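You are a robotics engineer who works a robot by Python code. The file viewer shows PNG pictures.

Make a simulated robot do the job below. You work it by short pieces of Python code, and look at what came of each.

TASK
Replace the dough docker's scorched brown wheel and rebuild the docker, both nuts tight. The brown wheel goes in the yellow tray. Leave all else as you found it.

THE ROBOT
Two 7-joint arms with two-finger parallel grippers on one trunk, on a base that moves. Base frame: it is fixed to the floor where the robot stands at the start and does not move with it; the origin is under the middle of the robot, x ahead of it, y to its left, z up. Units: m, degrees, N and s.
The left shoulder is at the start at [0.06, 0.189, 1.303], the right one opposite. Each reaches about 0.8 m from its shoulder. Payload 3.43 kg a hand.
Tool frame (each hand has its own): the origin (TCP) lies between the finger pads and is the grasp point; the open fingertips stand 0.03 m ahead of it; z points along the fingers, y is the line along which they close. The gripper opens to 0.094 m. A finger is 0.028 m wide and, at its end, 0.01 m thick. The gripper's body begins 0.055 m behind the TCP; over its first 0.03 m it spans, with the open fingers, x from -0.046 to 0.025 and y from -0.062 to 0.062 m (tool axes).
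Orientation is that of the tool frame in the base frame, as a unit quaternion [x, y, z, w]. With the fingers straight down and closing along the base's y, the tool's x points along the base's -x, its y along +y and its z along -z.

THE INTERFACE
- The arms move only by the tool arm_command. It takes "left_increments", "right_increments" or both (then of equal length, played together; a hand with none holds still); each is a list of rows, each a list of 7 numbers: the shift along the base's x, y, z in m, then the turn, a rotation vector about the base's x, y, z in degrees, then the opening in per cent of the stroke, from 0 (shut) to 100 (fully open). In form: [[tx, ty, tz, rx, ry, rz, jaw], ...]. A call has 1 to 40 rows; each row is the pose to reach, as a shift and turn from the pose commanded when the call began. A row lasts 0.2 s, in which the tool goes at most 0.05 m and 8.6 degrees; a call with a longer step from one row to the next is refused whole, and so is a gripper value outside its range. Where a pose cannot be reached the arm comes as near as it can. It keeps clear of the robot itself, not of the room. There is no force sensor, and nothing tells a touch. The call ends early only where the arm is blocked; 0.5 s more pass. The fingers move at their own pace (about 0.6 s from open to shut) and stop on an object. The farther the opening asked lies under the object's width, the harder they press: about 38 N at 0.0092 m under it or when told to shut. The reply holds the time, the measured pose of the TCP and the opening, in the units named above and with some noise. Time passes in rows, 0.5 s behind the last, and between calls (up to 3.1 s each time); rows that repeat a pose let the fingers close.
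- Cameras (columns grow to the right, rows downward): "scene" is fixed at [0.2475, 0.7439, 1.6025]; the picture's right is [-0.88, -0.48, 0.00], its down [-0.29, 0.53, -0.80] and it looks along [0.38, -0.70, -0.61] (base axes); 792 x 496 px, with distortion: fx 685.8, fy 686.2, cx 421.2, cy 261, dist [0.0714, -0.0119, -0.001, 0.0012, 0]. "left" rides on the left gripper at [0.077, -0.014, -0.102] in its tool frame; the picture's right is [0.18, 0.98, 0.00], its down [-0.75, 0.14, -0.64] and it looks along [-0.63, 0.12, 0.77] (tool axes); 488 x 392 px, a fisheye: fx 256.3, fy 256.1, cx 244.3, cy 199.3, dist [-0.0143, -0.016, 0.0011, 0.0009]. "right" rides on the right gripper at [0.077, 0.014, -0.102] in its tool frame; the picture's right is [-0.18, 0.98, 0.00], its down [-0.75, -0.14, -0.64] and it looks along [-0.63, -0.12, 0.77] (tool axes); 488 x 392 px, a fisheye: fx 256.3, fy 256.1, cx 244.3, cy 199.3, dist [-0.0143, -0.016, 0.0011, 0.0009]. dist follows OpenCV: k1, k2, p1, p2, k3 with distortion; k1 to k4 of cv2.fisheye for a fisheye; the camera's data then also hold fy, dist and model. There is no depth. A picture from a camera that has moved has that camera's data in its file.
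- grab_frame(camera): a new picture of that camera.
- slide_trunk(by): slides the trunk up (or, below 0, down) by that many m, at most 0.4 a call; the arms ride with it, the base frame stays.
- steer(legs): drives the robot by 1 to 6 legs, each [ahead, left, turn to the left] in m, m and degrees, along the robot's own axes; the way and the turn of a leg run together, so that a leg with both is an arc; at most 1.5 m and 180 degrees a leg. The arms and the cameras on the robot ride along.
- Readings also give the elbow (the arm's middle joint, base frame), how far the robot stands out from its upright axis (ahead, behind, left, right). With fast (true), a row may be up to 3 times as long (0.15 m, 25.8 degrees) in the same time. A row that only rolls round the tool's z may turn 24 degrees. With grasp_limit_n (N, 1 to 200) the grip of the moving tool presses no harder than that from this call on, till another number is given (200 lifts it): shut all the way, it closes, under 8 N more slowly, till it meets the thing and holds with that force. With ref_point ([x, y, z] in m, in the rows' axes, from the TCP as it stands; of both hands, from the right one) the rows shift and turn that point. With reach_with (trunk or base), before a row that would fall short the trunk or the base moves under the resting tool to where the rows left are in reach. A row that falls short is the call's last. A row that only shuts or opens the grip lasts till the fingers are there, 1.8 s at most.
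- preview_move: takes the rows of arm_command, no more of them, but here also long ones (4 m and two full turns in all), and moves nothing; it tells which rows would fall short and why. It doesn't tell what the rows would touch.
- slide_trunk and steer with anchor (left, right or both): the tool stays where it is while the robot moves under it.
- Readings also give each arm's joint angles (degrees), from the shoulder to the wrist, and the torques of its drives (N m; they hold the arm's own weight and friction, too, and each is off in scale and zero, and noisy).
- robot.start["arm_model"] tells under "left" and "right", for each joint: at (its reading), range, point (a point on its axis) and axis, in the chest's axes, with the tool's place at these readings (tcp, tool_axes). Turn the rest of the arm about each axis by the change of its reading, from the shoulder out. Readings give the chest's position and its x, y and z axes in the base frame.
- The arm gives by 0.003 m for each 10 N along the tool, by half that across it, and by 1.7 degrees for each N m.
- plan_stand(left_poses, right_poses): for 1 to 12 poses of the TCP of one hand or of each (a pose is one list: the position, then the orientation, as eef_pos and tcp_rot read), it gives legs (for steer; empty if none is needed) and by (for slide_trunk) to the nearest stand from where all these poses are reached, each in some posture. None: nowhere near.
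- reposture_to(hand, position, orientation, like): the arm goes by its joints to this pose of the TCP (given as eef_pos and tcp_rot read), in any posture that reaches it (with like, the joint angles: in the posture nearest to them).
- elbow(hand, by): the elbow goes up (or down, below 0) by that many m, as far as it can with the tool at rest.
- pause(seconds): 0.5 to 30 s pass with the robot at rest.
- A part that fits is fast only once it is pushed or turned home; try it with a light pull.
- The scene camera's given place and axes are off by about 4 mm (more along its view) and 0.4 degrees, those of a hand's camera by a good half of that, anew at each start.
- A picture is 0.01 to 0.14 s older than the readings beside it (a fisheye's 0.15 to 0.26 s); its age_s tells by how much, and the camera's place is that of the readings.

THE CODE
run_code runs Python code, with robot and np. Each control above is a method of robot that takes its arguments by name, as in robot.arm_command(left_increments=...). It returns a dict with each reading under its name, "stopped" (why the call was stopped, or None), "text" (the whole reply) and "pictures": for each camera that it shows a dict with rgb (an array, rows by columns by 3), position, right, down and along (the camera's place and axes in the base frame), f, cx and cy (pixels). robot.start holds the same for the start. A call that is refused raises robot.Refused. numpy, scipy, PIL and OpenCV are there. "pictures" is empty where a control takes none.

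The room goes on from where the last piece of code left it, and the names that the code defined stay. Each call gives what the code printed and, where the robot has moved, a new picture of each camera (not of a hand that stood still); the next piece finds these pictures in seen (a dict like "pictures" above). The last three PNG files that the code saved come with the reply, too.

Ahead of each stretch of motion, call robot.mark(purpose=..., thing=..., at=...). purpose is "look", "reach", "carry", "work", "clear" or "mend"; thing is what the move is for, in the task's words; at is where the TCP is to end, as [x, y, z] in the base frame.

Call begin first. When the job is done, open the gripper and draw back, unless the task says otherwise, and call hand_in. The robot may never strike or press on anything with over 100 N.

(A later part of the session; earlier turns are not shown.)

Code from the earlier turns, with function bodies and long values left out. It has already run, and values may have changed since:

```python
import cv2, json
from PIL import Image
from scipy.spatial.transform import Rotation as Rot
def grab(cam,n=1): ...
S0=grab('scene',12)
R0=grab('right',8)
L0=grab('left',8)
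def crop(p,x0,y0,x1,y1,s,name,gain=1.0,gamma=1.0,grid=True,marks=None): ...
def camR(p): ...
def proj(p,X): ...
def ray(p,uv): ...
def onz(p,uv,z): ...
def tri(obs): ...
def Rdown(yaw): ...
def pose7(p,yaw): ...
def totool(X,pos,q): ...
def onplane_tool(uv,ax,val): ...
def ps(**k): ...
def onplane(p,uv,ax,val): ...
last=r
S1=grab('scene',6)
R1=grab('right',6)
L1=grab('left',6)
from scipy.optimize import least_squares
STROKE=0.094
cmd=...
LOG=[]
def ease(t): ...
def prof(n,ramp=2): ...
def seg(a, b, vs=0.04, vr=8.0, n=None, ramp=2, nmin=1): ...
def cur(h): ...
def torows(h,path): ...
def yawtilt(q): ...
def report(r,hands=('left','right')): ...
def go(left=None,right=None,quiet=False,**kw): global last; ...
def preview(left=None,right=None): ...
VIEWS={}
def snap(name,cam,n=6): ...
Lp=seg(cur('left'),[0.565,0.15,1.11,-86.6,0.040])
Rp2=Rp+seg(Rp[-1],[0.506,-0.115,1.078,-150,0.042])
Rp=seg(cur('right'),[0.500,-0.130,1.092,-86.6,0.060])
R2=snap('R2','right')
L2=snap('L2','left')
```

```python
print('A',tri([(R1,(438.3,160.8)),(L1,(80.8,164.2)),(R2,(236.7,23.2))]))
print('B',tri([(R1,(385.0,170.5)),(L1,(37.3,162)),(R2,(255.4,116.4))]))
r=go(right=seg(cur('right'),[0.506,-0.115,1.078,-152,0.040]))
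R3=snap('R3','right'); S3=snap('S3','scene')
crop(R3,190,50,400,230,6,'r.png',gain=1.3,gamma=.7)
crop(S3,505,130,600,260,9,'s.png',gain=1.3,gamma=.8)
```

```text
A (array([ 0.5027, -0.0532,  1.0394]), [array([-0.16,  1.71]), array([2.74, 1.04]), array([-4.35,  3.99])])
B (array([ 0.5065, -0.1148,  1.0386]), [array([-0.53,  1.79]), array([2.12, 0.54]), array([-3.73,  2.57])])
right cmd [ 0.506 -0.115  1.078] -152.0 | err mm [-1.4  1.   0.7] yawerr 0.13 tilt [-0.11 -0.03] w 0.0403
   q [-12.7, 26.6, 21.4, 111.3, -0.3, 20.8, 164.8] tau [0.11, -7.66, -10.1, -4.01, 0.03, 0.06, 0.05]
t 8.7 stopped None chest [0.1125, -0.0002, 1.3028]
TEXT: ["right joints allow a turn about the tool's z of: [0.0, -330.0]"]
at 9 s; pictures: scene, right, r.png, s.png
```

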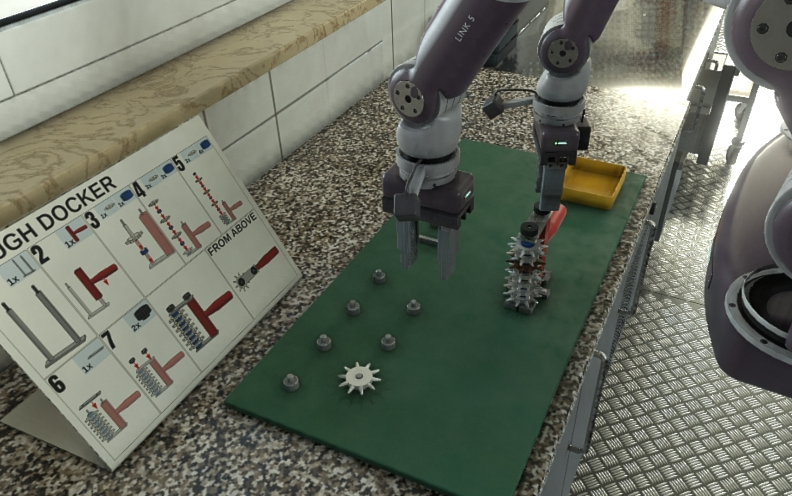

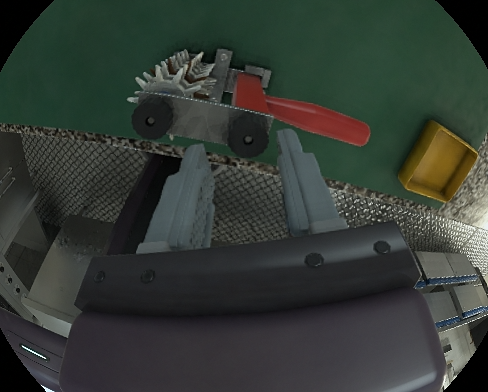

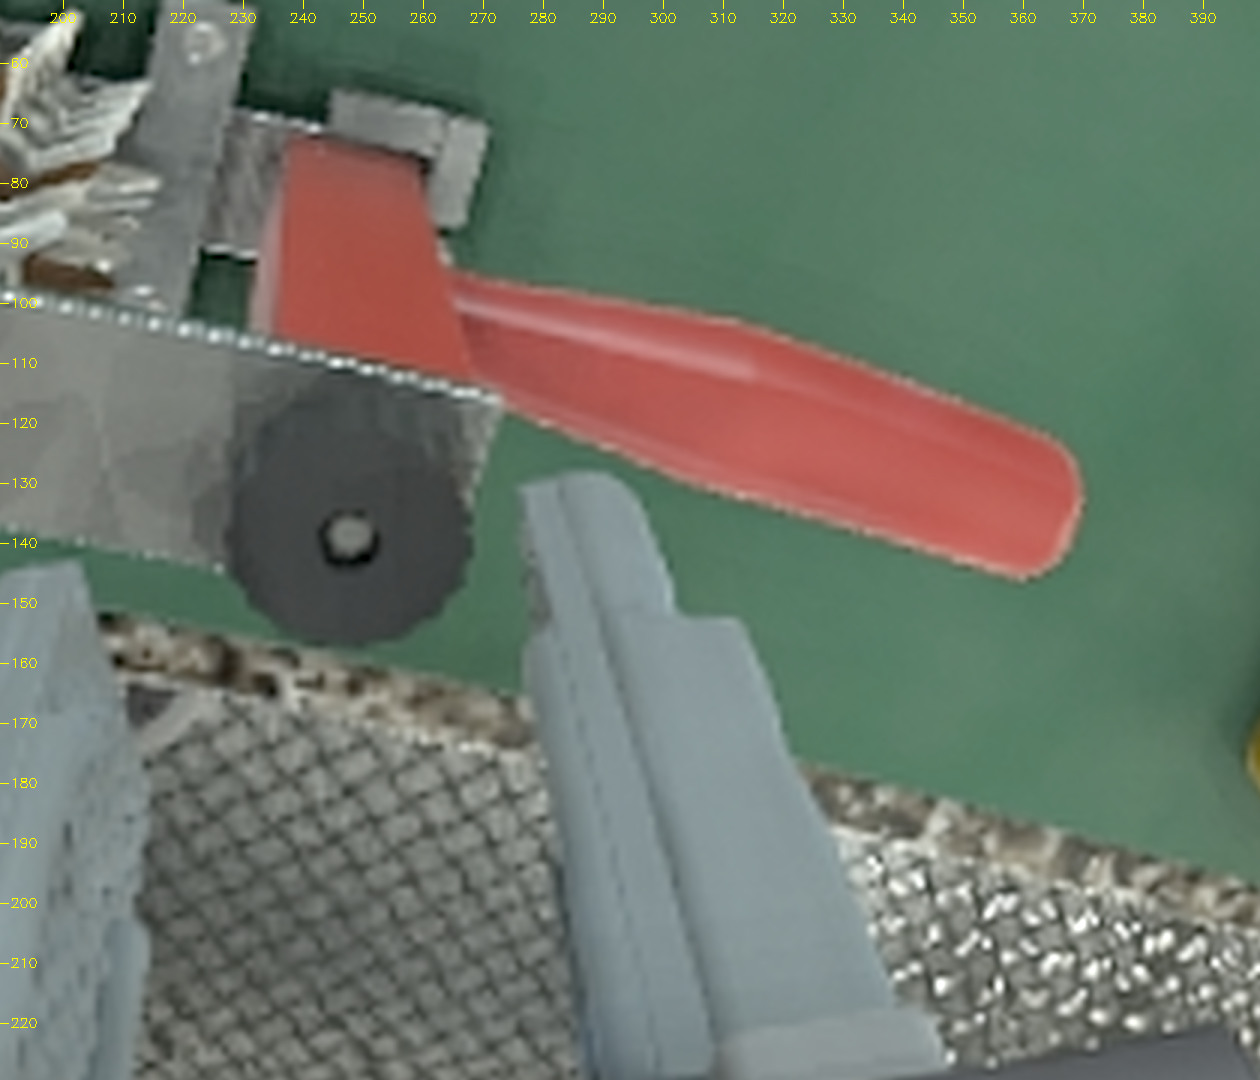

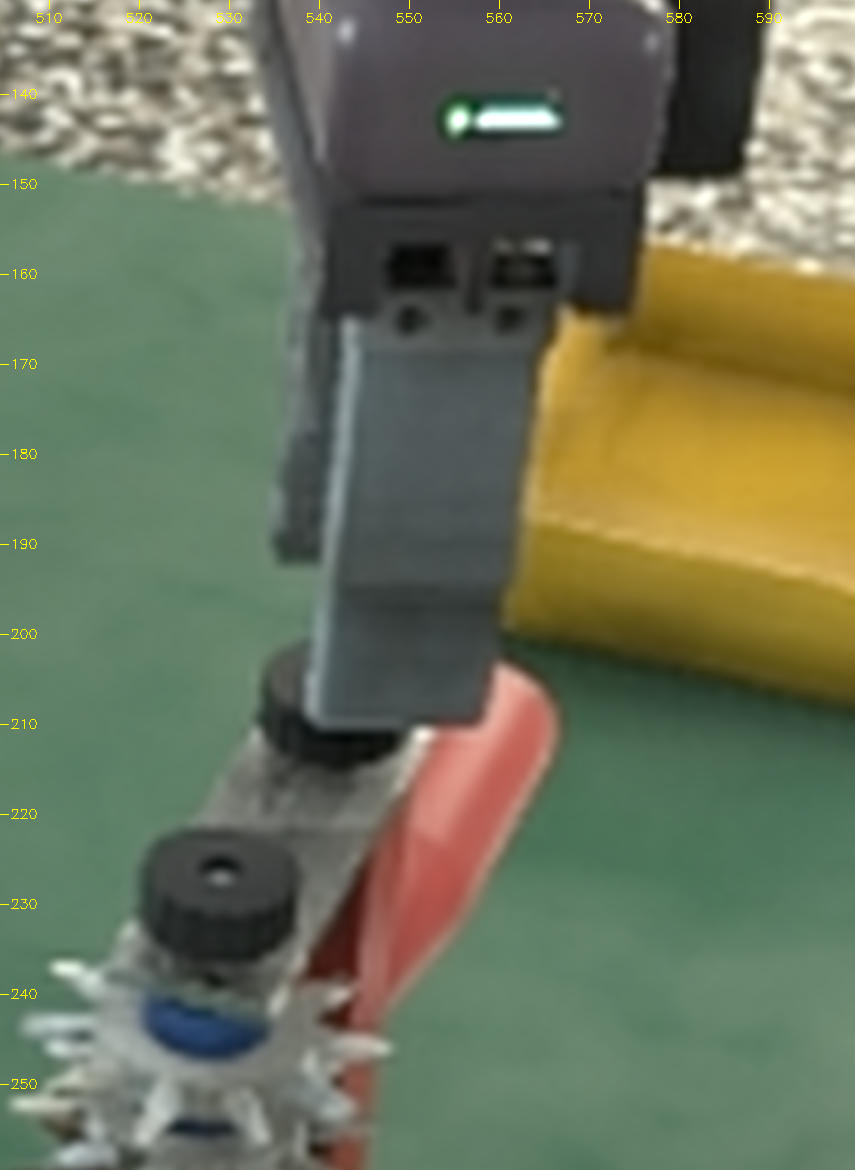

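```python
crop(R3,115,40,285,165,8,'r.png',gain=1.3,gamma=.7)
crop(L2,275,15,435,175,8,'l.png',gain=1.2,gamma=.8)
a=crop(R2,375,65,435,210,8,None,gain=1.2,gamma=.8); b=crop(R3,388,90,488,235,8,None,gain=1.2,gamma=.8)
Image.fromarray(np.hstack([a,b])).save('p.png')
```

```text
at 9 s; pictures: r.png, l.png, p.png
```

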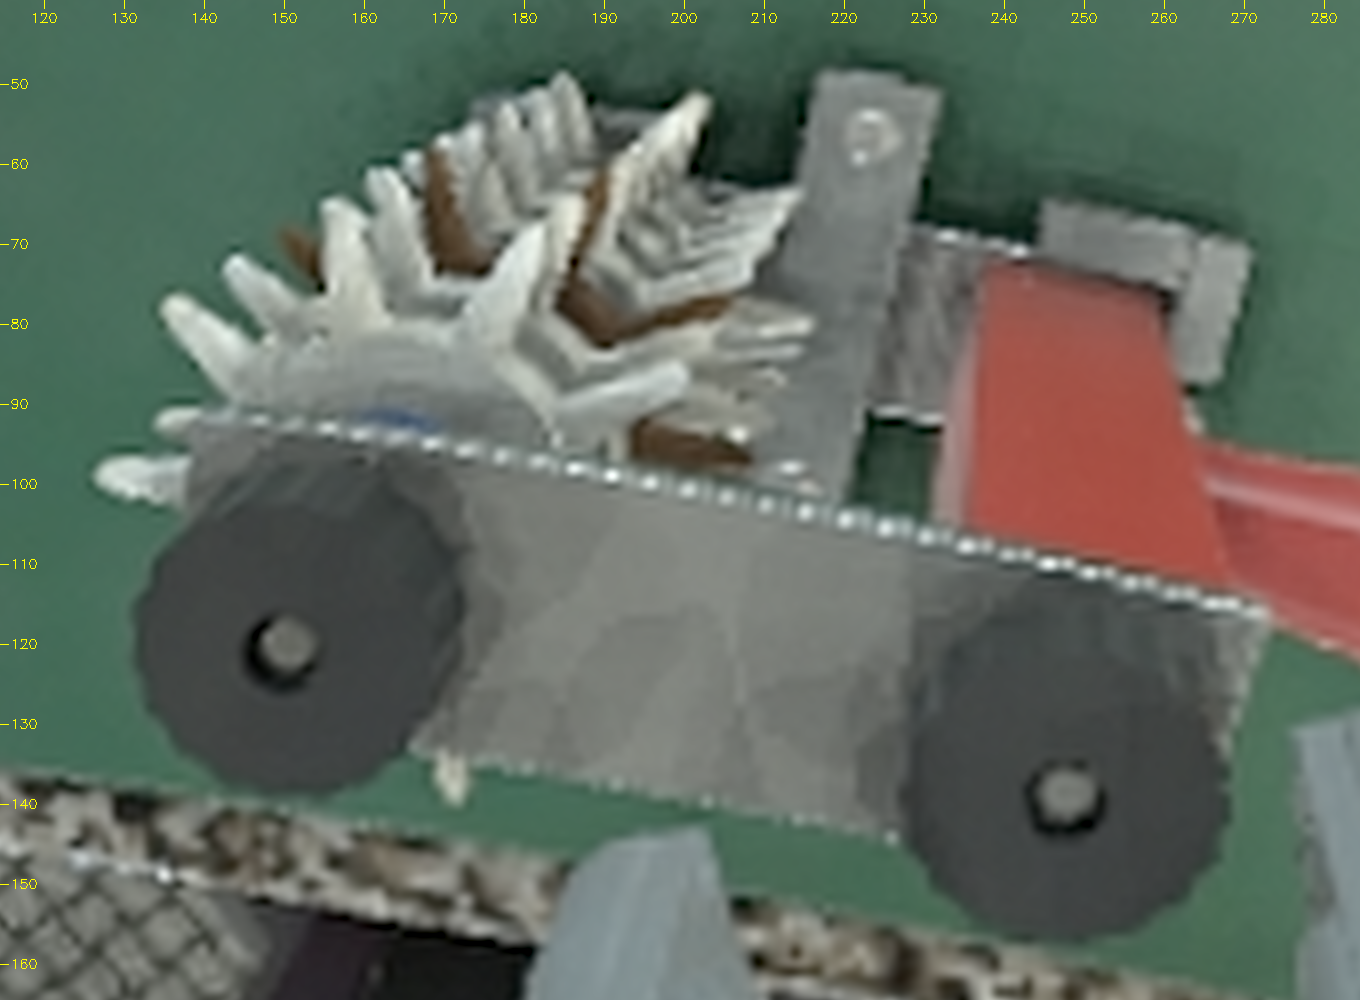

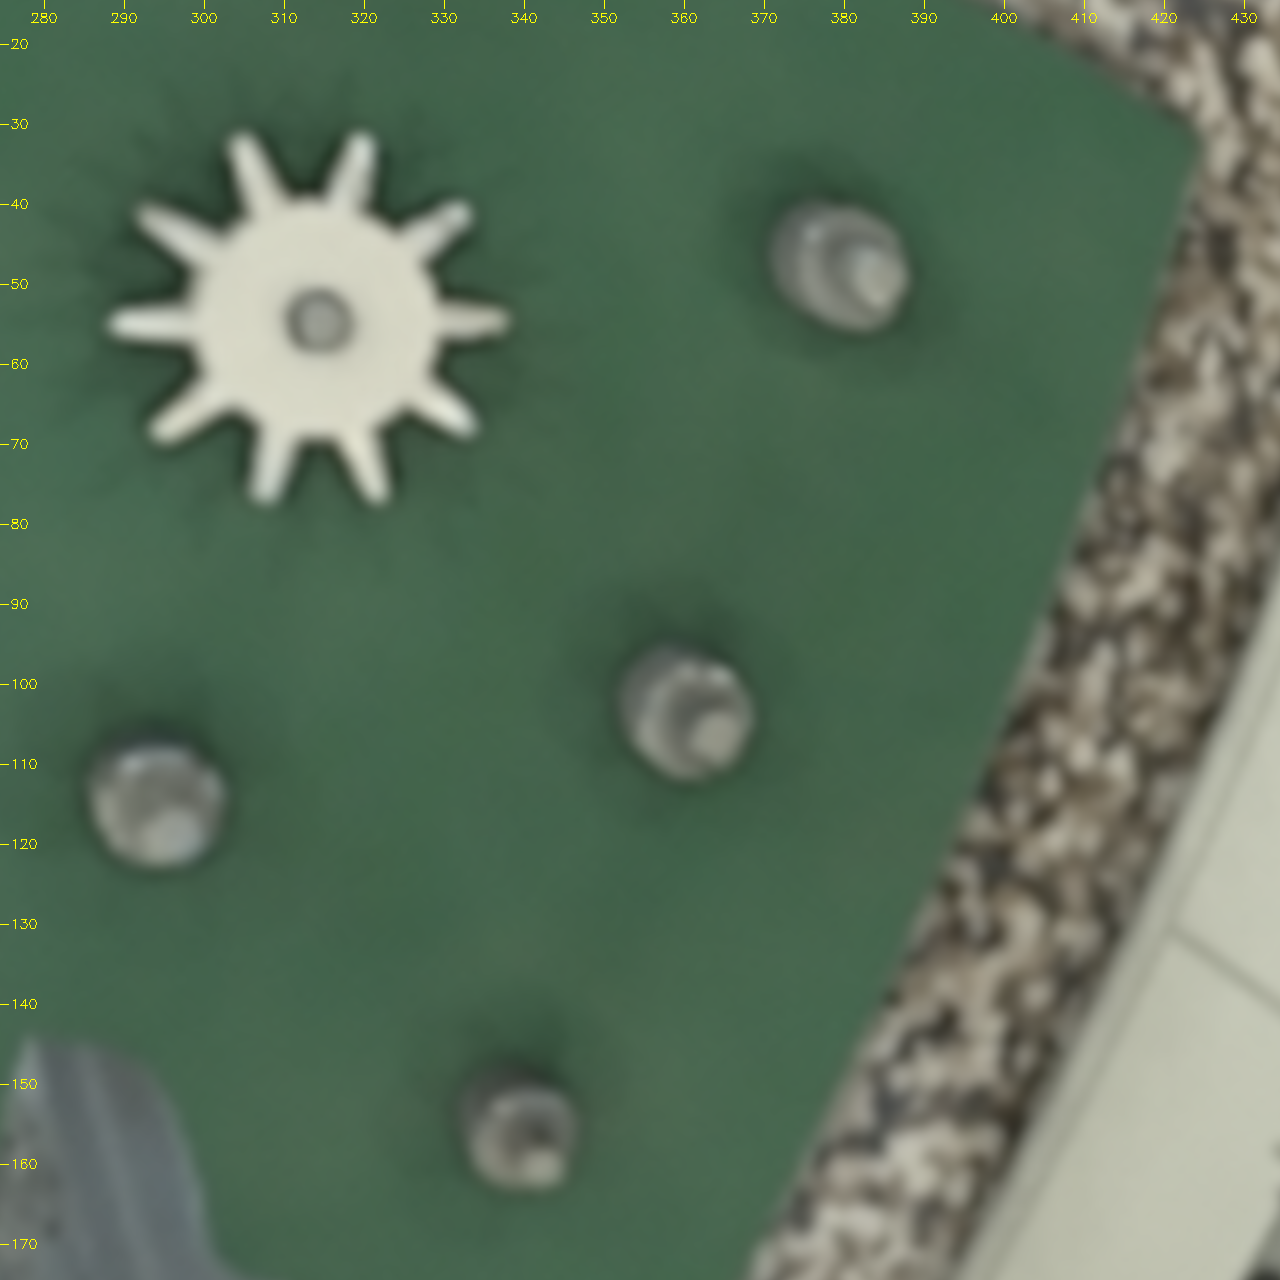

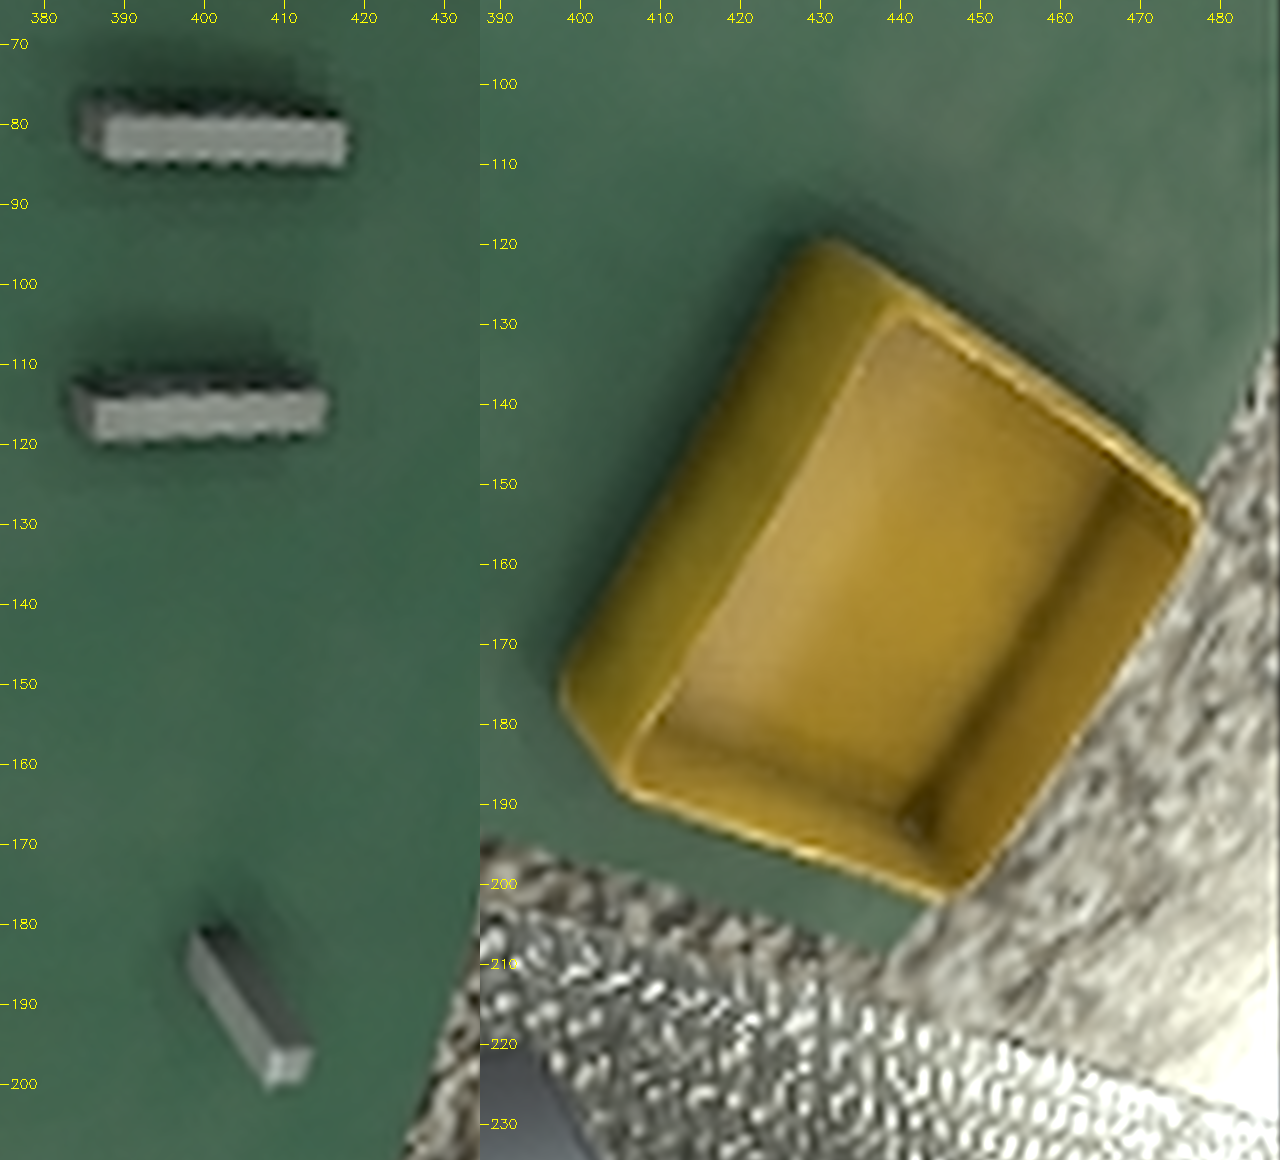

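```python
OBS=[]  # (view, landmark, u, v, sigma)
def ob(v,**k):
    for n,t in k.items(): OBS.append((v,n,t[0],t[1],t[2] if len(t)>2 else 0.4))
ob('S0',A=(528.9,225.9,.3),B=(542.1,204.9,.3),spare=(358.3,375.3,.3),b1=(412.7,300.3),b2=(387.3,335.2),a1=(378,270.3),a2=(352,300.7),a3=(322.3,335.3),a4=(289.2,375),
   scrN=(544,290,.6),post=(457.3,174.7,.5),bar1n=(444,241.7,.6),bar1f=(418.7,235.5,.6),bar2n=(455,227,.6),bar2f=(430.7,221,.6),matFL=(226.5,401,1),matFR=(463.5,138.5,1),pcBn=(552.5,210.7,.7))
ob('R0',spare=(465.2,211.5),b2=(439,220,.6),a3=(441.5,241.5,.6),a4=(465.2,233,.6),matNR=(80,182,1))
ob('R1',A=(438.3,160.8),B=(385.0,170.5,.6),b1=(422.3,185.2),b2=(455.7,177),spare=(482,170.3),a1=(429,216.2,.6),a2=(457.7,207.2,.6),a3=(481.5,199.7,.6),scrN=(358,91,.6),pcAn=(442.7,139.8,.6),matNR=(52.5,126,1),bar2n=(298.5,217,1),bar1n=(327.5,210,1))
ob('L1',A=(80.8,164.2),B=(37.3,162),b1=(191.5,204,.6),b2=(245,208.5,.6),spare=(296.2,212.5),scrN=(108.5,93,.7),pcAn=(96.5,143.5,1),pcBn=(33,144,1),pcAf=(101,170.5,1),post=(35.5,220,1),a4=(304.3,247,.8))
ob('L2',spare=(314.4,54.5,.25),b2=(296,118.5,.5),a4=(383.8,49.3,.5),a3=(363.6,106.2,.5),a2=(342.3,160.7,.5),matFL=(425,32.3,1))
ob('R2',A=(236.7,23.2,.3),B=(255.4,116.4,.3),pcBf=(276.7,124.7,.6),pcBn=(238.7,130.7,.7),pcAf=(256.3,0,1),scrF=(270,44.5,.7),scrN=(221.5,53.5,1),bar1n=(387.3,81.7,.5),bar1f=(417.7,82.3,.5),bar2n=(386,117,.5),bar2f=(415.3,115.7,.5),post=(410.3,197.7,.5))
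ob('R3',A=(149.6,120.9,.3),B=(247.6,139.4,.3),pcBf=(273.3,115.7,.6),pcAf=(138.3,90.7,1),scrF=(223.5,56.5,.6),matNR=(438.5,209.5,1))
# fingertip inner front corners: (view, side, u, v)
TIP=[('R0',-1,160,153),('R0',1,323,124),('R2',-1,186.3,146.5),('R2',1,293.5,128.5),('R3',-1,202.7,143),('R3',1,276.2,130.5),('L0',-1,161,127),('L0',1,322,154),('L2',-1,207,132.5),('L2',1,278,144.3)]
# nominal mounts from data
def mount_nom(h):
    ps_=[];Rs=[]
    for p in VIEWS.values():
        if p['cam']==h:
            Rt=Rot.from_quat(p['q']); ps_.append(Rt.inv().apply(p['position']-p['tcp'])); Rs.append((Rt.inv()*Rot.from_matrix(camR(p).T)).as_quat())
    return np.array(ps_),Rot.from_quat(Rs)
for h in('left','right'):
    a,b=mount_nom(h); print(h,a,b.mean().as_matrix().T,np.degrees((b*b.mean().inv()).as_rotvec()))
```

```text
left [[ 0.0752 -0.0144 -0.102 ]
 [ 0.0765 -0.0157 -0.1009]
 [ 0.0778 -0.0143 -0.1008]] [[ 0.1833  0.9831 -0.0002]
 [-0.7536  0.1404 -0.6422]
 [-0.6313  0.1179  0.7665]] [[-0.1154 -0.0522 -0.0103]
 [ 0.033   0.0146  0.0009]
 [ 0.0824  0.0376  0.0095]]
right [[ 0.0755  0.0143 -0.1011]
 [ 0.076   0.0167 -0.1006]
 [ 0.0772  0.016  -0.1021]
 [ 0.0772  0.0148 -0.1019]] [[-0.184   0.9829 -0.0008]
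 [-0.7532 -0.1415 -0.6423]
 [-0.6315 -0.1176  0.7664]] [[-0.0179  0.0289 -0.0791]
 [ 0.0607 -0.0211 -0.0662]
 [-0.0038  0.0116  0.098 ]
 [-0.039  -0.0194  0.0472]]
at 9 s; pictures: none, as the robot has not moved
```

```python
def nominal(h):
    a=np.radians(10.58)*(1 if h=='right' else -1); t=np.radians(39.97)
    er=np.array([np.cos(a),np.sin(a),0]); et=np.array([-np.sin(a),np.cos(a),0]); ez=np.array([0,0,1.])
    along=-np.sin(t)*er+np.cos(t)*ez; down=np.cross(along,et)
    return 0.0781*er+np.array([0,0,-0.1016]),np.array([et,down,along])
NOM={h:nominal(h) for h in('left','right')}
print(NOM['right'])
def mk(p,pos,R):
    q={k:p[k] for k in p if k not in('position','right','down','along')}; q['position']=pos; q['right'],q['down'],q['along']=R; return q
def projf(p,pos,R,X):
    c=(np.atleast_2d(X)-pos)@R.T; d=p['dist']
    if p['model']=='fisheye':
        r=np.hypot(c[:,0],c[:,1]); th=np.arctan2(r,c[:,2]); td=th*(1+d[0]*th**2+d[1]*th**4+d[2]*th**6+d[3]*th**8); s=td/np.maximum(r,1e-12); x=c[:,0]*s; y=c[:,1]*s
    else:
        a=c[:,0]/c[:,2]; b=c[:,1]/c[:,2]; r2=a*a+b*b; k=1+d[0]*r2+d[1]*r2**2+d[4]*r2**3
        x=a*k+2*d[2]*a*b+d[3]*(r2+2*a*a); y=b*k+d[2]*(r2+2*b*b)+2*d[3]*a*b
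    return np.c_[p['f']*x+p['cx'],p['fy']*y+p['cy']]
def rv(v): return cv2.Rodrigues(np.array(v,float))[0]
def toolmeas(p):
    h=p['cam']; t0,R0_=NOM[h]
    Ra=Rot.from_quat(p['q']); Rb=Rot.from_matrix(camR(p).T@R0_)
    Rm=Rot.from_quat([Ra.as_quat(),Rb.as_quat()]).mean(weights=[1,3])
    pb=p['position']-Rb.apply(t0)
    return (pb+p['tcp'])/2,Rm.as_matrix(),pb
CAL={}; LM={}; CV={}
WID={'R0':.094,'R2':.0598,'R3':.0403,'L0':.0941,'L2':.0397}
EXTRA=[]
def BA(verbose=True,scmd=0.0006):
    hv=sorted({o[0] for o in OBS if VIEWS[o[0]]['cam']!='scene'}|{t[0] for t in TIP})
    names=sorted({o[1] for o in OBS if sum(1 for q in OBS if q[1]==o[1])>=2})
    obs=[o for o in OBS if o[1] in names]
    X0=np.array([LM[n] if n in LM else tri([(VIEWS[o[0]],o[2:4]) for o in obs if o[1]==n])[0] for n in names])
    TM={v:toolmeas(VIEWS[v]) for v in hv}
    nb=18+3+6
    def unpack(x):
        cal={'scene':x[0:6],'left':x[6:12],'right':x[12:18],'tip':x[18:21],'off':{'left':x[21:24],'right':x[24:27]}}
        vp={v:x[nb+6*i:nb+6*i+6] for i,v in enumerate(hv)}
        X=X0+x[nb+6*len(hv):].reshape(-1,3)*1e-3
        return cal,vp,X
    def cams(cal,vp):
        out={}
        s=cal['scene']; out['scene']=(S0['position']+s[:3]*1e-3,camR(S0)@rv(np.radians(s[3:])).T)
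        M={h:(NOM[h][0]+cal[h][:3]*1e-3,NOM[h][1]@rv(np.radians(cal[h][3:])).T) for h in NOM}
        T={}
        for v in hv:
            h=VIEWS[v]['cam']; pt=TM[v][0]+vp[v][:3]*1e-3; Rt=rv(np.radians(vp[v][3:]))@TM[v][1]
            T[v]=(pt,Rt); out[v]=(pt+Rt@M[h][0],M[h][1]@Rt.T)
        return out,M,T
    byv={}
    for o in obs: byv.setdefault(o[0],[]).append(o)
    def res(x,parts=False):
        cal,vp,X=unpack(x); C,M,T=cams(cal,vp); rr=[];pr={}
        for v,os_ in byv.items():
            p=VIEWS[v]; c=C['scene' if p['cam']=='scene' else v]
            e=projf(p,c[0],c[1],X[[names.index(o[1]) for o in os_]])-np.array([o[2:4] for o in os_]); pr[v]={o[1]:np.round(k,1).tolist() for o,k in zip(os_,e)}
            rr.append((e/np.array([o[4] for o in os_])[:,None]).ravel())
        tp=cal['tip']
        for v,s,u,w in TIP:
            h=VIEWS[v]['cam']; e=projf(VIEWS[v],M[h][0],M[h][1],[0.014+tp[0]*1e-3,s*(WID[v]/2+tp[1]*1e-3),0.026+tp[2]*1e-3])[0]-[u,w]; rr.append(e/0.6); pr.setdefault('tip',{})[v+str(s)]=np.round(e,1).tolist()
        rr+= [cal['scene'][:3]/4,cal['scene'][3:]/.4,tp/[.5,.7,4]]
        for h in NOM: rr+=[cal[h][:3]/1.7,cal[h][3:]/.2,cal['off'][h]/3]
        for v in hv:
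            rr+=[vp[v][:3]/0.55,vp[v][3:]/0.06]
            if VIEWS[v].get('free',True): rr.append((T[v][0]-VIEWS[v]['cmd'][:3]-cal['off'][VIEWS[v]['cam']]*1e-3)/scmd)
        D=dict(zip(names,X))
        for f in EXTRA: rr.append(np.atleast_1d(f(D)))
        if parts: return pr
        return np.concatenate(rr)
    s=least_squares(res,np.zeros(nb+6*len(hv)+X0.size),loss='soft_l1',f_scale=2.0)
    cal,vp,X=unpack(s.x); C,M,T=cams(cal,vp)
    cov=np.linalg.pinv(s.jac.T@s.jac); sd=np.sqrt(np.diag(cov))
    CAL.update(cal); CAL['M']=M; CAL['T']=T; CAL['sc']=C['scene']; LM.update(dict(zip(names,X)))
    for v,p in VIEWS.items():
        if p['cam']=='scene': CV[v]=mk(p,*C['scene'])
        elif v in C: CV[v]=mk(p,*C[v])
    if verbose:
        print('cost',s.cost,'n',len(s.fun),len(s.x))
        print('scene',cal['scene'],'\nleft',cal['left'],sd[6:12],'\nright',cal['right'],sd[12:18],'\ntip',cal['tip'],sd[18:21],'\noff',cal['off'])
        for v in hv: print(v,'d',np.round(vp[v],2),'tcp-cmd',np.round((T[v][0]-VIEWS[v]['cmd'][:3])*1e3,1))
        for i,n in enumerate(names): print(n,X[i],np.round(sd[nb+6*len(hv)+3*i:][:3],2))
        if verbose>1:
            for v,d in res(s.x,True).items(): print(v,d)
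EXTRA=[lambda D:(D['A'][2]-D['B'][2])/3e-4, lambda D:(np.array([D[k][2] for k in('b1','b2','a1','a2','a3','a4')])-np.mean([D[k][2] for k in('b1','b2','a1','a2','a3','a4')]))/2e-4,
 lambda D:(np.array([D[k][2] for k in('pcAn','pcAf','pcBn','pcBf')])-np.mean([D[k][2] for k in('pcAn','pcAf','pcBn','pcBf')]))/3e-4,
 lambda D:(np.array([D[k][2] for k in('bar1n','bar1f','bar2n','bar2f')])-np.mean([D[k][2] for k in('bar1n','bar1f','bar2n','bar2f')]))/2e-4]
BA(2)
```

```text
(array([ 0.0768,  0.0143, -0.1016]), array([[-0.1836,  0.983 ,  0.    ],
       [-0.7534, -0.1407, -0.6424],
       [-0.6315, -0.1179,  0.7664]]))
cost 358.18663257231134 n 265 135
scene [ 0.4565 -6.9469 -3.874   0.0983 -0.0724  0.0125] 
left [-0.4528  2.9565 -1.5181  0.0349  0.0249 -0.2111] [0.5307 0.4263 1.2758 0.1219 0.1348 0.1249] 
right [-2.8131  0.1843  0.8171  0.015  -0.1736  0.1038] [0.5318 0.3233 1.2751 0.1012 0.1351 0.0986] 
tip [-0.478   0.3252  0.0202] [0.4512 0.24   1.4548] 
off {'left': array([ 0.0611,  0.0598, -0.6194]), 'right': array([-0.3169,  0.5059,  0.5626])}
L0 d [-0.21 -0.05  0.19  0.   -0.   -0.  ] tcp-cmd [ 0.3  0.1 -0.8]
L1 d [ 0.14  0.22 -0.32  0.01 -0.02 -0.01] tcp-cmd [ 0.7 -0.2  0.3]
L2 d [0.76 0.38 0.25 0.02 0.01 0.02] tcp-cmd [-1.1  0.2 -1.2]
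R0 d [-0.69  0.25  0.45  0.02  0.01  0.06] tcp-cmd [-0.1  0.7  0. ]
R1 d [ 0.03 -0.43  0.2  -0.02 -0.01 -0.05] tcp-cmd [ 0.2 -0.   0.2]
R2 d [ 0.39  0.27 -0.96 -0.01  0.01  0.  ] tcp-cmd [-0.2  1.1  1.2]
R3 d [-0.39 -0.63  0.05 -0.    0.01 -0.01] tcp-cmd [-1.5  0.2  0.9]
A [ 0.5054 -0.0543  1.038 ] [0.35 0.44 1.37]
B [ 0.509  -0.1161  1.038 ] [0.34 0.4  1.38]
a1 [0.717  0.0254 0.915 ] [1.79 2.89 1.8 ]
a2 [0.724  0.0898 0.9149] [1.1  1.03 1.8 ]
a3 [0.7188 0.1742 0.9149] [1.09 0.94 1.8 ]
a4 [0.7144 0.2573 0.9148] [1.1  1.07 1.8 ]
b1 [0.6443 0.0434 0.9148] [0.8  0.79 1.79]
b2 [0.6384 0.1281 0.9148] [0.75 0.75 1.79]
bar1f [ 0.7279 -0.1266  0.9027] [1.33 1.   2.07]
bar1n [ 0.6786 -0.1298  0.9027] [1.08 0.88 2.06]
bar2f [ 0.7311 -0.1763  0.9027] [1.43 1.14 2.07]
bar2n [ 0.682  -0.1795  0.9027] [1.13 1.01 2.07]
matFL [0.7776 0.3179 0.8912] [2.49 1.86 3.73]
matNR [ 0.433  -0.5345  0.8936] [1.46 3.71 3.49]
pcAf [ 0.5189 -0.0397  1.0243] [0.56 0.64 1.5 ]
pcAn [ 0.4906 -0.0412  1.0242] [0.79 0.85 1.49]
pcBf [ 0.5237 -0.1292  1.0241] [0.49 0.55 1.51]
pcBn [ 0.4958 -0.131   1.0242] [0.55 0.76 1.51]
post [ 0.7386 -0.301   0.9324] [2.83 3.64 3.71]
scrF [ 0.5331 -0.0837  0.9024] [0.69 0.68 4.52]
scrN [ 0.4804 -0.0881  0.9035] [0.66 0.71 1.8 ]
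spare [0.6335 0.2128 0.9129] [0.75 0.8  1.82]
S0 {'A': [0.1, 0.1], 'B': [-0.0, 0.0], 'spare': [-0.1, -0.0], 'b1': [-0.2, -0.4], 'b2': [-0.0, -0.4], 'a1': [0.1, 8.8], 'a2': [0.1, 0.2], 'a3': [0.4, 0.5], 'a4': [0.3, -0.4], 'scrN': [-0.1, 0.0], 'post': [0.1, -0.1], 'bar1n': [0.1, 0.2], 'bar1f': [-0.4, -0.5], 'bar2n': [0.1, 0.1], 'bar2f': [-0.7, -0.4], 'matFL': [-1.1, -1.1], 'pcBn': [0.4, -0.6]}
R0 {'spare': [0.1, -0.1], 'b2': [0.4, 0.3], 'a3': [0.8, -0.5], 'a4': [0.1, -0.3], 'matNR': [0.1, -0.6]}
R1 {'A': [-0.2, 0.1], 'B': [-0.3, 0.4], 'b1': [0.4, -0.3], 'b2': [0.6, -0.2], 'spare': [0.1, -0.5], 'a1': [-23.2, 0.9], 'a2': [-27.3, 6.9], 'a3': [-22.2, 5.9], 'scrN': [0.3, -0.5], 'pcAn': [-0.0, -0.4], 'matNR': [-0.1, 0.9], 'bar2n': [0.6, -0.9], 'bar1n': [0.7, 0.2]}
L1 {'A': [0.1, 0.3], 'B': [0.1, -0.1], 'b1': [-0.4, -0.2], 'b2': [-0.3, 0.2], 'spare': [0.1, 0.2], 'scrN': [-0.0, 0.2], 'pcAn': [-0.1, 1.3], 'pcBn': [-0.1, -0.3], 'pcAf': [0.2, -0.7], 'post': [-0.3, -1.5], 'a4': [0.3, 0.3]}
L2 {'spare': [-0.0, 0.1], 'b2': [-0.0, 0.0], 'a4': [0.5, -0.4], 'a3': [0.4, 0.0], 'a2': [-0.3, -0.8], 'matFL': [-2.0, -0.4]}
R2 {'A': [-0.1, -0.1], 'B': [0.0, 0.0], 'pcBf': [0.5, -0.6], 'pcBn': [0.1, -0.3], 'pcAf': [-0.1, -0.2], 'scrF': [-0.2, 0.4], 'scrN': [0.7, 0.8], 'bar1n': [0.0, 0.2], 'bar1f': [-0.3, -0.1], 'bar2n': [0.2, 0.2], 'bar2f': [-0.5, -0.0], 'post': [0.2, -0.1]}
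R3 {'A': [0.1, 0.1], 'B': [-0.1, 0.1], 'pcBf': [0.2, 0.7], 'pcAf': [0.3, -0.4], 'scrF': [-0.2, -0.2], 'matNR': [-0.4, 0.2]}
tip {'R0-1': [-0.4, -0.7], 'R01': [0.6, 0.5], 'R2-1': [0.1, -0.1], 'R21': [-0.1, -0.3], 'R3-1': [0.0, 0.1], 'R31': [-0.5, 0.1], 'L0-1': [-0.5, -0.3], 'L01': [-0.2, -0.4], 'L2-1': [0.6, 0.3], 'L21': [0.3, 0.4]}
at 9 s; pictures: none, as the robot has not moved
```

```python
ren={'a1':'a2','a2':'a3','a3':'a4'}
OBS=[(o[0],ren[o[1]],*o[2:]) if o[0]=='R1' and o[1] in ren else o for o in OBS]
LM.pop('a1')
PG=('b1','b2','a2','a3','a4')
EXTRA[1]=lambda D:(np.array([D[k][2] for k in PG])-np.mean([D[k][2] for k in PG]))/2e-4
BA(1)
def circ(c,r,n=48,a0=0,a1=360): t=np.radians(np.linspace(a0,a1,n,endpoint=False)); return np.c_[c[0]+r*np.cos(t),c[1]+r*np.sin(t),np.full(n,c[2])]
A=LM['A'];B=LM['B']
print(np.linalg.norm(A-B), np.degrees(np.arctan2(B[0]-A[0],A[1]-B[1])))
def mm(x): return np.array([0,0,x*1e-3])
for v,box,s,nm in (('R3',(115,60,285,165),8,'r.png'),('R1',(370,90,460,185),12,'l.png'),('S0',(495,195,565,320),12,'s.png')):
    p=CV[v]
    crop(p,*box,s,nm,gain=1.3,gamma=.6,marks=[(proj(p,np.vstack([circ(c,.013) for c in(A,B)]+[circ(c,.0033,12) for c in(A,B)])),(255,0,0)),(proj(p,np.vstack([circ(c-mm(10),.013) for c in(A,B)])),(0,255,255))])
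```

```text
cost 43.22392242989322 n 262 132
scene [-0.6362 -4.2703 -2.2993  0.1456 -0.1871 -0.0785] 
left [-0.5817  2.8323 -1.5486 -0.0602  0.0813 -0.1268] [0.5311 0.4206 1.2892 0.1206 0.1336 0.1196] 
right [-3.2593  0.1062  1.1033  0.0204 -0.0642  0.0755] [0.5195 0.321  1.2972 0.0995 0.1267 0.0957] 
tip [-0.5     0.2686  0.039 ] [0.4548 0.2406 1.4733] 
off {'left': array([ 0.1109,  0.0568, -0.5776]), 'right': array([-0.3375,  0.4879,  0.5451])}
L0 d [-0.19 -0.06  0.21 -0.   -0.   -0.  ] tcp-cmd [ 0.3  0.1 -0.8]
L1 d [ 0.14  0.16 -0.46 -0.   -0.01 -0.01] tcp-cmd [ 0.7 -0.2  0.2]
L2 d [ 0.96  0.43  0.45  0.02 -0.01  0.02] tcp-cmd [-0.9  0.3 -1. ]
R0 d [-0.5   0.09  0.46  0.02  0.    0.01] tcp-cmd [0.1 0.6 0. ]
R1 d [-0.02 -0.27  0.03 -0.03  0.01  0.  ] tcp-cmd [0.2 0.1 0.1]
R2 d [ 0.2   0.34 -0.85 -0.01 -0.    0.01] tcp-cmd [-0.4  1.2  1.3]
R3 d [-0.4  -0.71  0.06 -0.01  0.01 -0.01] tcp-cmd [-1.5  0.2  0.9]
A [ 0.5051 -0.0543  1.0375] [0.34 0.44 1.38]
B [ 0.5087 -0.1163  1.0374] [0.34 0.4  1.39]
a2 [0.7269 0.0877 0.9129] [0.99 0.87 1.76]
a3 [0.7215 0.1731 0.9129] [1.01 0.92 1.77]
a4 [0.7165 0.2573 0.9129] [1.03 1.02 1.77]
b1 [0.6449 0.0434 0.9129] [0.77 0.74 1.75]
b2 [0.6393 0.128  0.9129] [0.73 0.74 1.75]
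bar1f [ 0.7279 -0.1263  0.9024] [1.3  0.99 2.06]
bar1n [ 0.6783 -0.1295  0.9024] [1.08 0.88 2.06]
bar2f [ 0.731  -0.176   0.9024] [1.39 1.14 2.07]
bar2n [ 0.6818 -0.1792  0.9024] [1.12 1.01 2.06]
matFL [0.7798 0.3183 0.8901] [2.47 1.83 3.72]
matNR [ 0.4332 -0.5351  0.8926] [1.45 3.71 3.49]
pcAf [ 0.5186 -0.0397  1.0237] [0.55 0.64 1.51]
pcAn [ 0.4903 -0.0413  1.0237] [0.77 0.85 1.51]
pcBf [ 0.5235 -0.1293  1.0236] [0.49 0.55 1.52]
pcBn [ 0.4955 -0.1312  1.0236] [0.55 0.76 1.52]
post [ 0.7377 -0.3     0.9328] [2.76 3.53 3.61]
scrF [ 0.533  -0.0836  0.901 ] [0.68 0.69 4.54]
scrN [ 0.48   -0.088   0.9026] [0.65 0.7  1.8 ]
spare [0.6345 0.213  0.9116] [0.74 0.77 1.8 ]
0.06201432985811418 3.351327687230541
at 9 s; pictures: r.png, l.png, s.png
```

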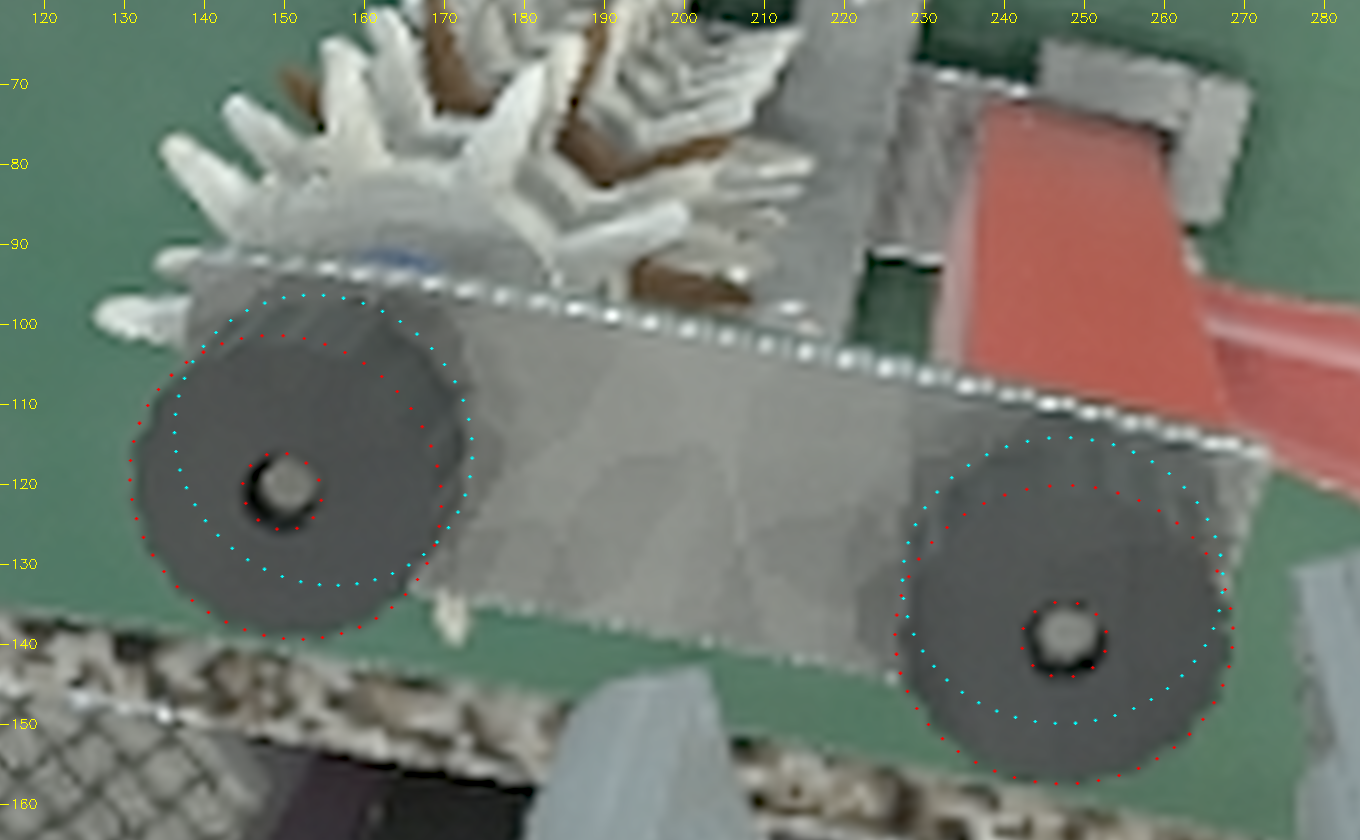

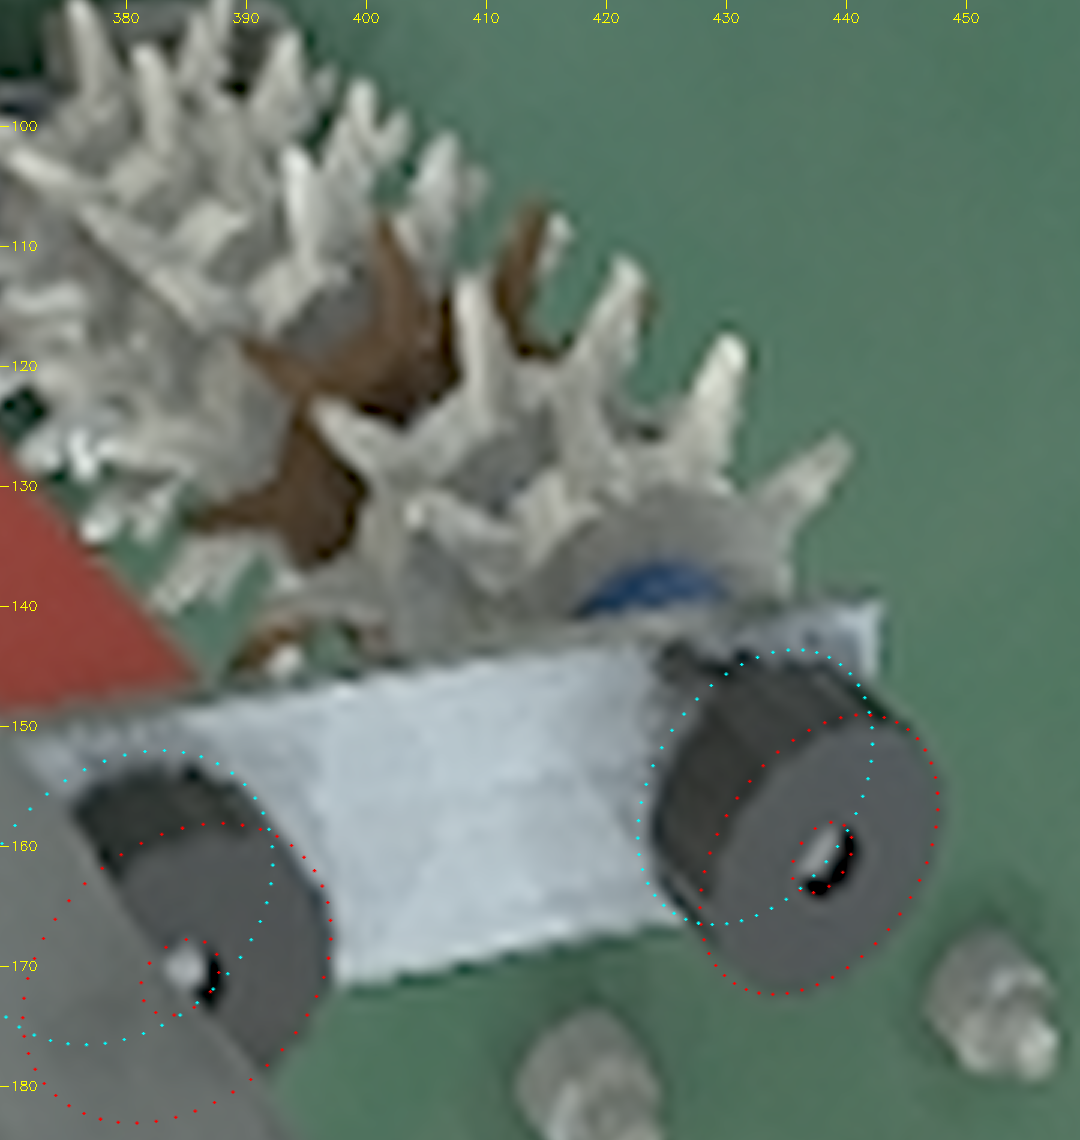

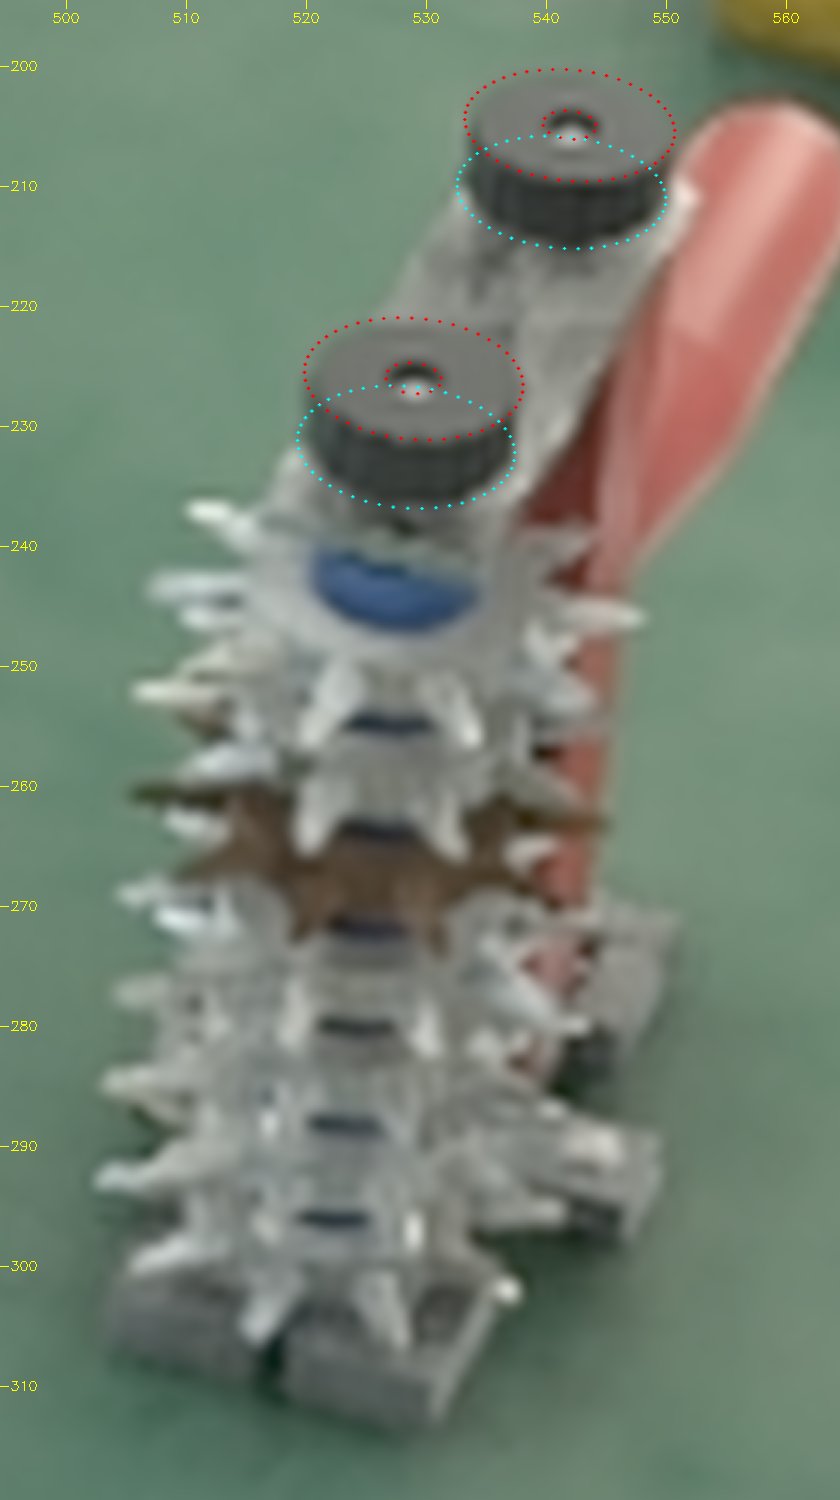

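```python
def locate(name,uvs,use_prior=True):
    # pose of a hand view from known landmarks + readings; returns calibrated view and tool pose
    p=VIEWS[name]; h=p['cam']; pm,Rm,_=toolmeas(p); M=CAL['M'][h]
    X=np.array([LM[k] if isinstance(k,str) else k for k in uvs]); U=np.array([v[:2] for v in uvs.values()]); sg=np.array([v[2] if len(v)>2 else .4 for v in uvs.values()])
    def pose(x):
        pt=pm+x[:3]*1e-3; Rt=rv(np.radians(x[3:]))@Rm; return pt,Rt
    def res(x):
        pt,Rt=pose(x); e=(projf(p,pt+Rt@M[0],M[1]@Rt.T,X)-U)/sg[:,None] if len(X) else np.zeros(0)
        return np.r_[e.ravel(),x[:3]/.55,x[3:]/.06]
    s=least_squares(res,np.zeros(6)); pt,Rt=pose(s.x)
    CV[name]=mk(p,pt+Rt@M[0],M[1]@Rt.T); CV[name]['T']=(pt,Rt)
    print(name,'tcp',pt,'tcp-cmd',np.round((pt-p['cmd'][:3])*1e3,2),'d',np.round(s.x,2),'res',np.round(s.fun[:-6]*np.repeat(sg,2),1) if len(X) else '')
    return CV[name]
def toolview(name):
    p=VIEWS[name]; M=CAL['M'][p['cam']]; return mk(p,M[0],M[1])
r=go(right=seg(cur('right'),[0.5096,-0.1166,1.0537,-152,0.038],n=4))
R4=snap('R4','right'); p=locate('R4',{})
crop(p,115,60,305,200,7,'r.png',gain=1.3,gamma=.6,marks=[(proj(p,np.vstack([circ(c,.013) for c in(A,B)]+[circ(c,.0033,12) for c in(A,B)])),(255,0,0)),(proj(toolview('R4'),[[0,0,.017]]),(0,255,0))])
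```

```text
right cmd [ 0.5096 -0.1166  1.0537] -152.0 | err mm [-2.4 -0.1 -0.4] yawerr 0.13 tilt [-0.11 -0.03] w 0.0384
   q [-12.2, 30.4, 23.0, 109.1, 0.0, 17.5, 164.1] tau [-0.21, -8.27, -9.82, -3.56, -0.01, -0.04, 0.16]
t 9.9 stopped None chest [0.1125, -0.0003, 1.3028]
TEXT: ["right joints allow a turn about the tool's z of: [0.0, -330.0]"]
R4 tcp [ 0.5079 -0.1165  1.0537] tcp-cmd [-1.75  0.14 -0.02] d [0. 0. 0. 0. 0. 0.] res
at 10 s; pictures: scene, right, r.png
```

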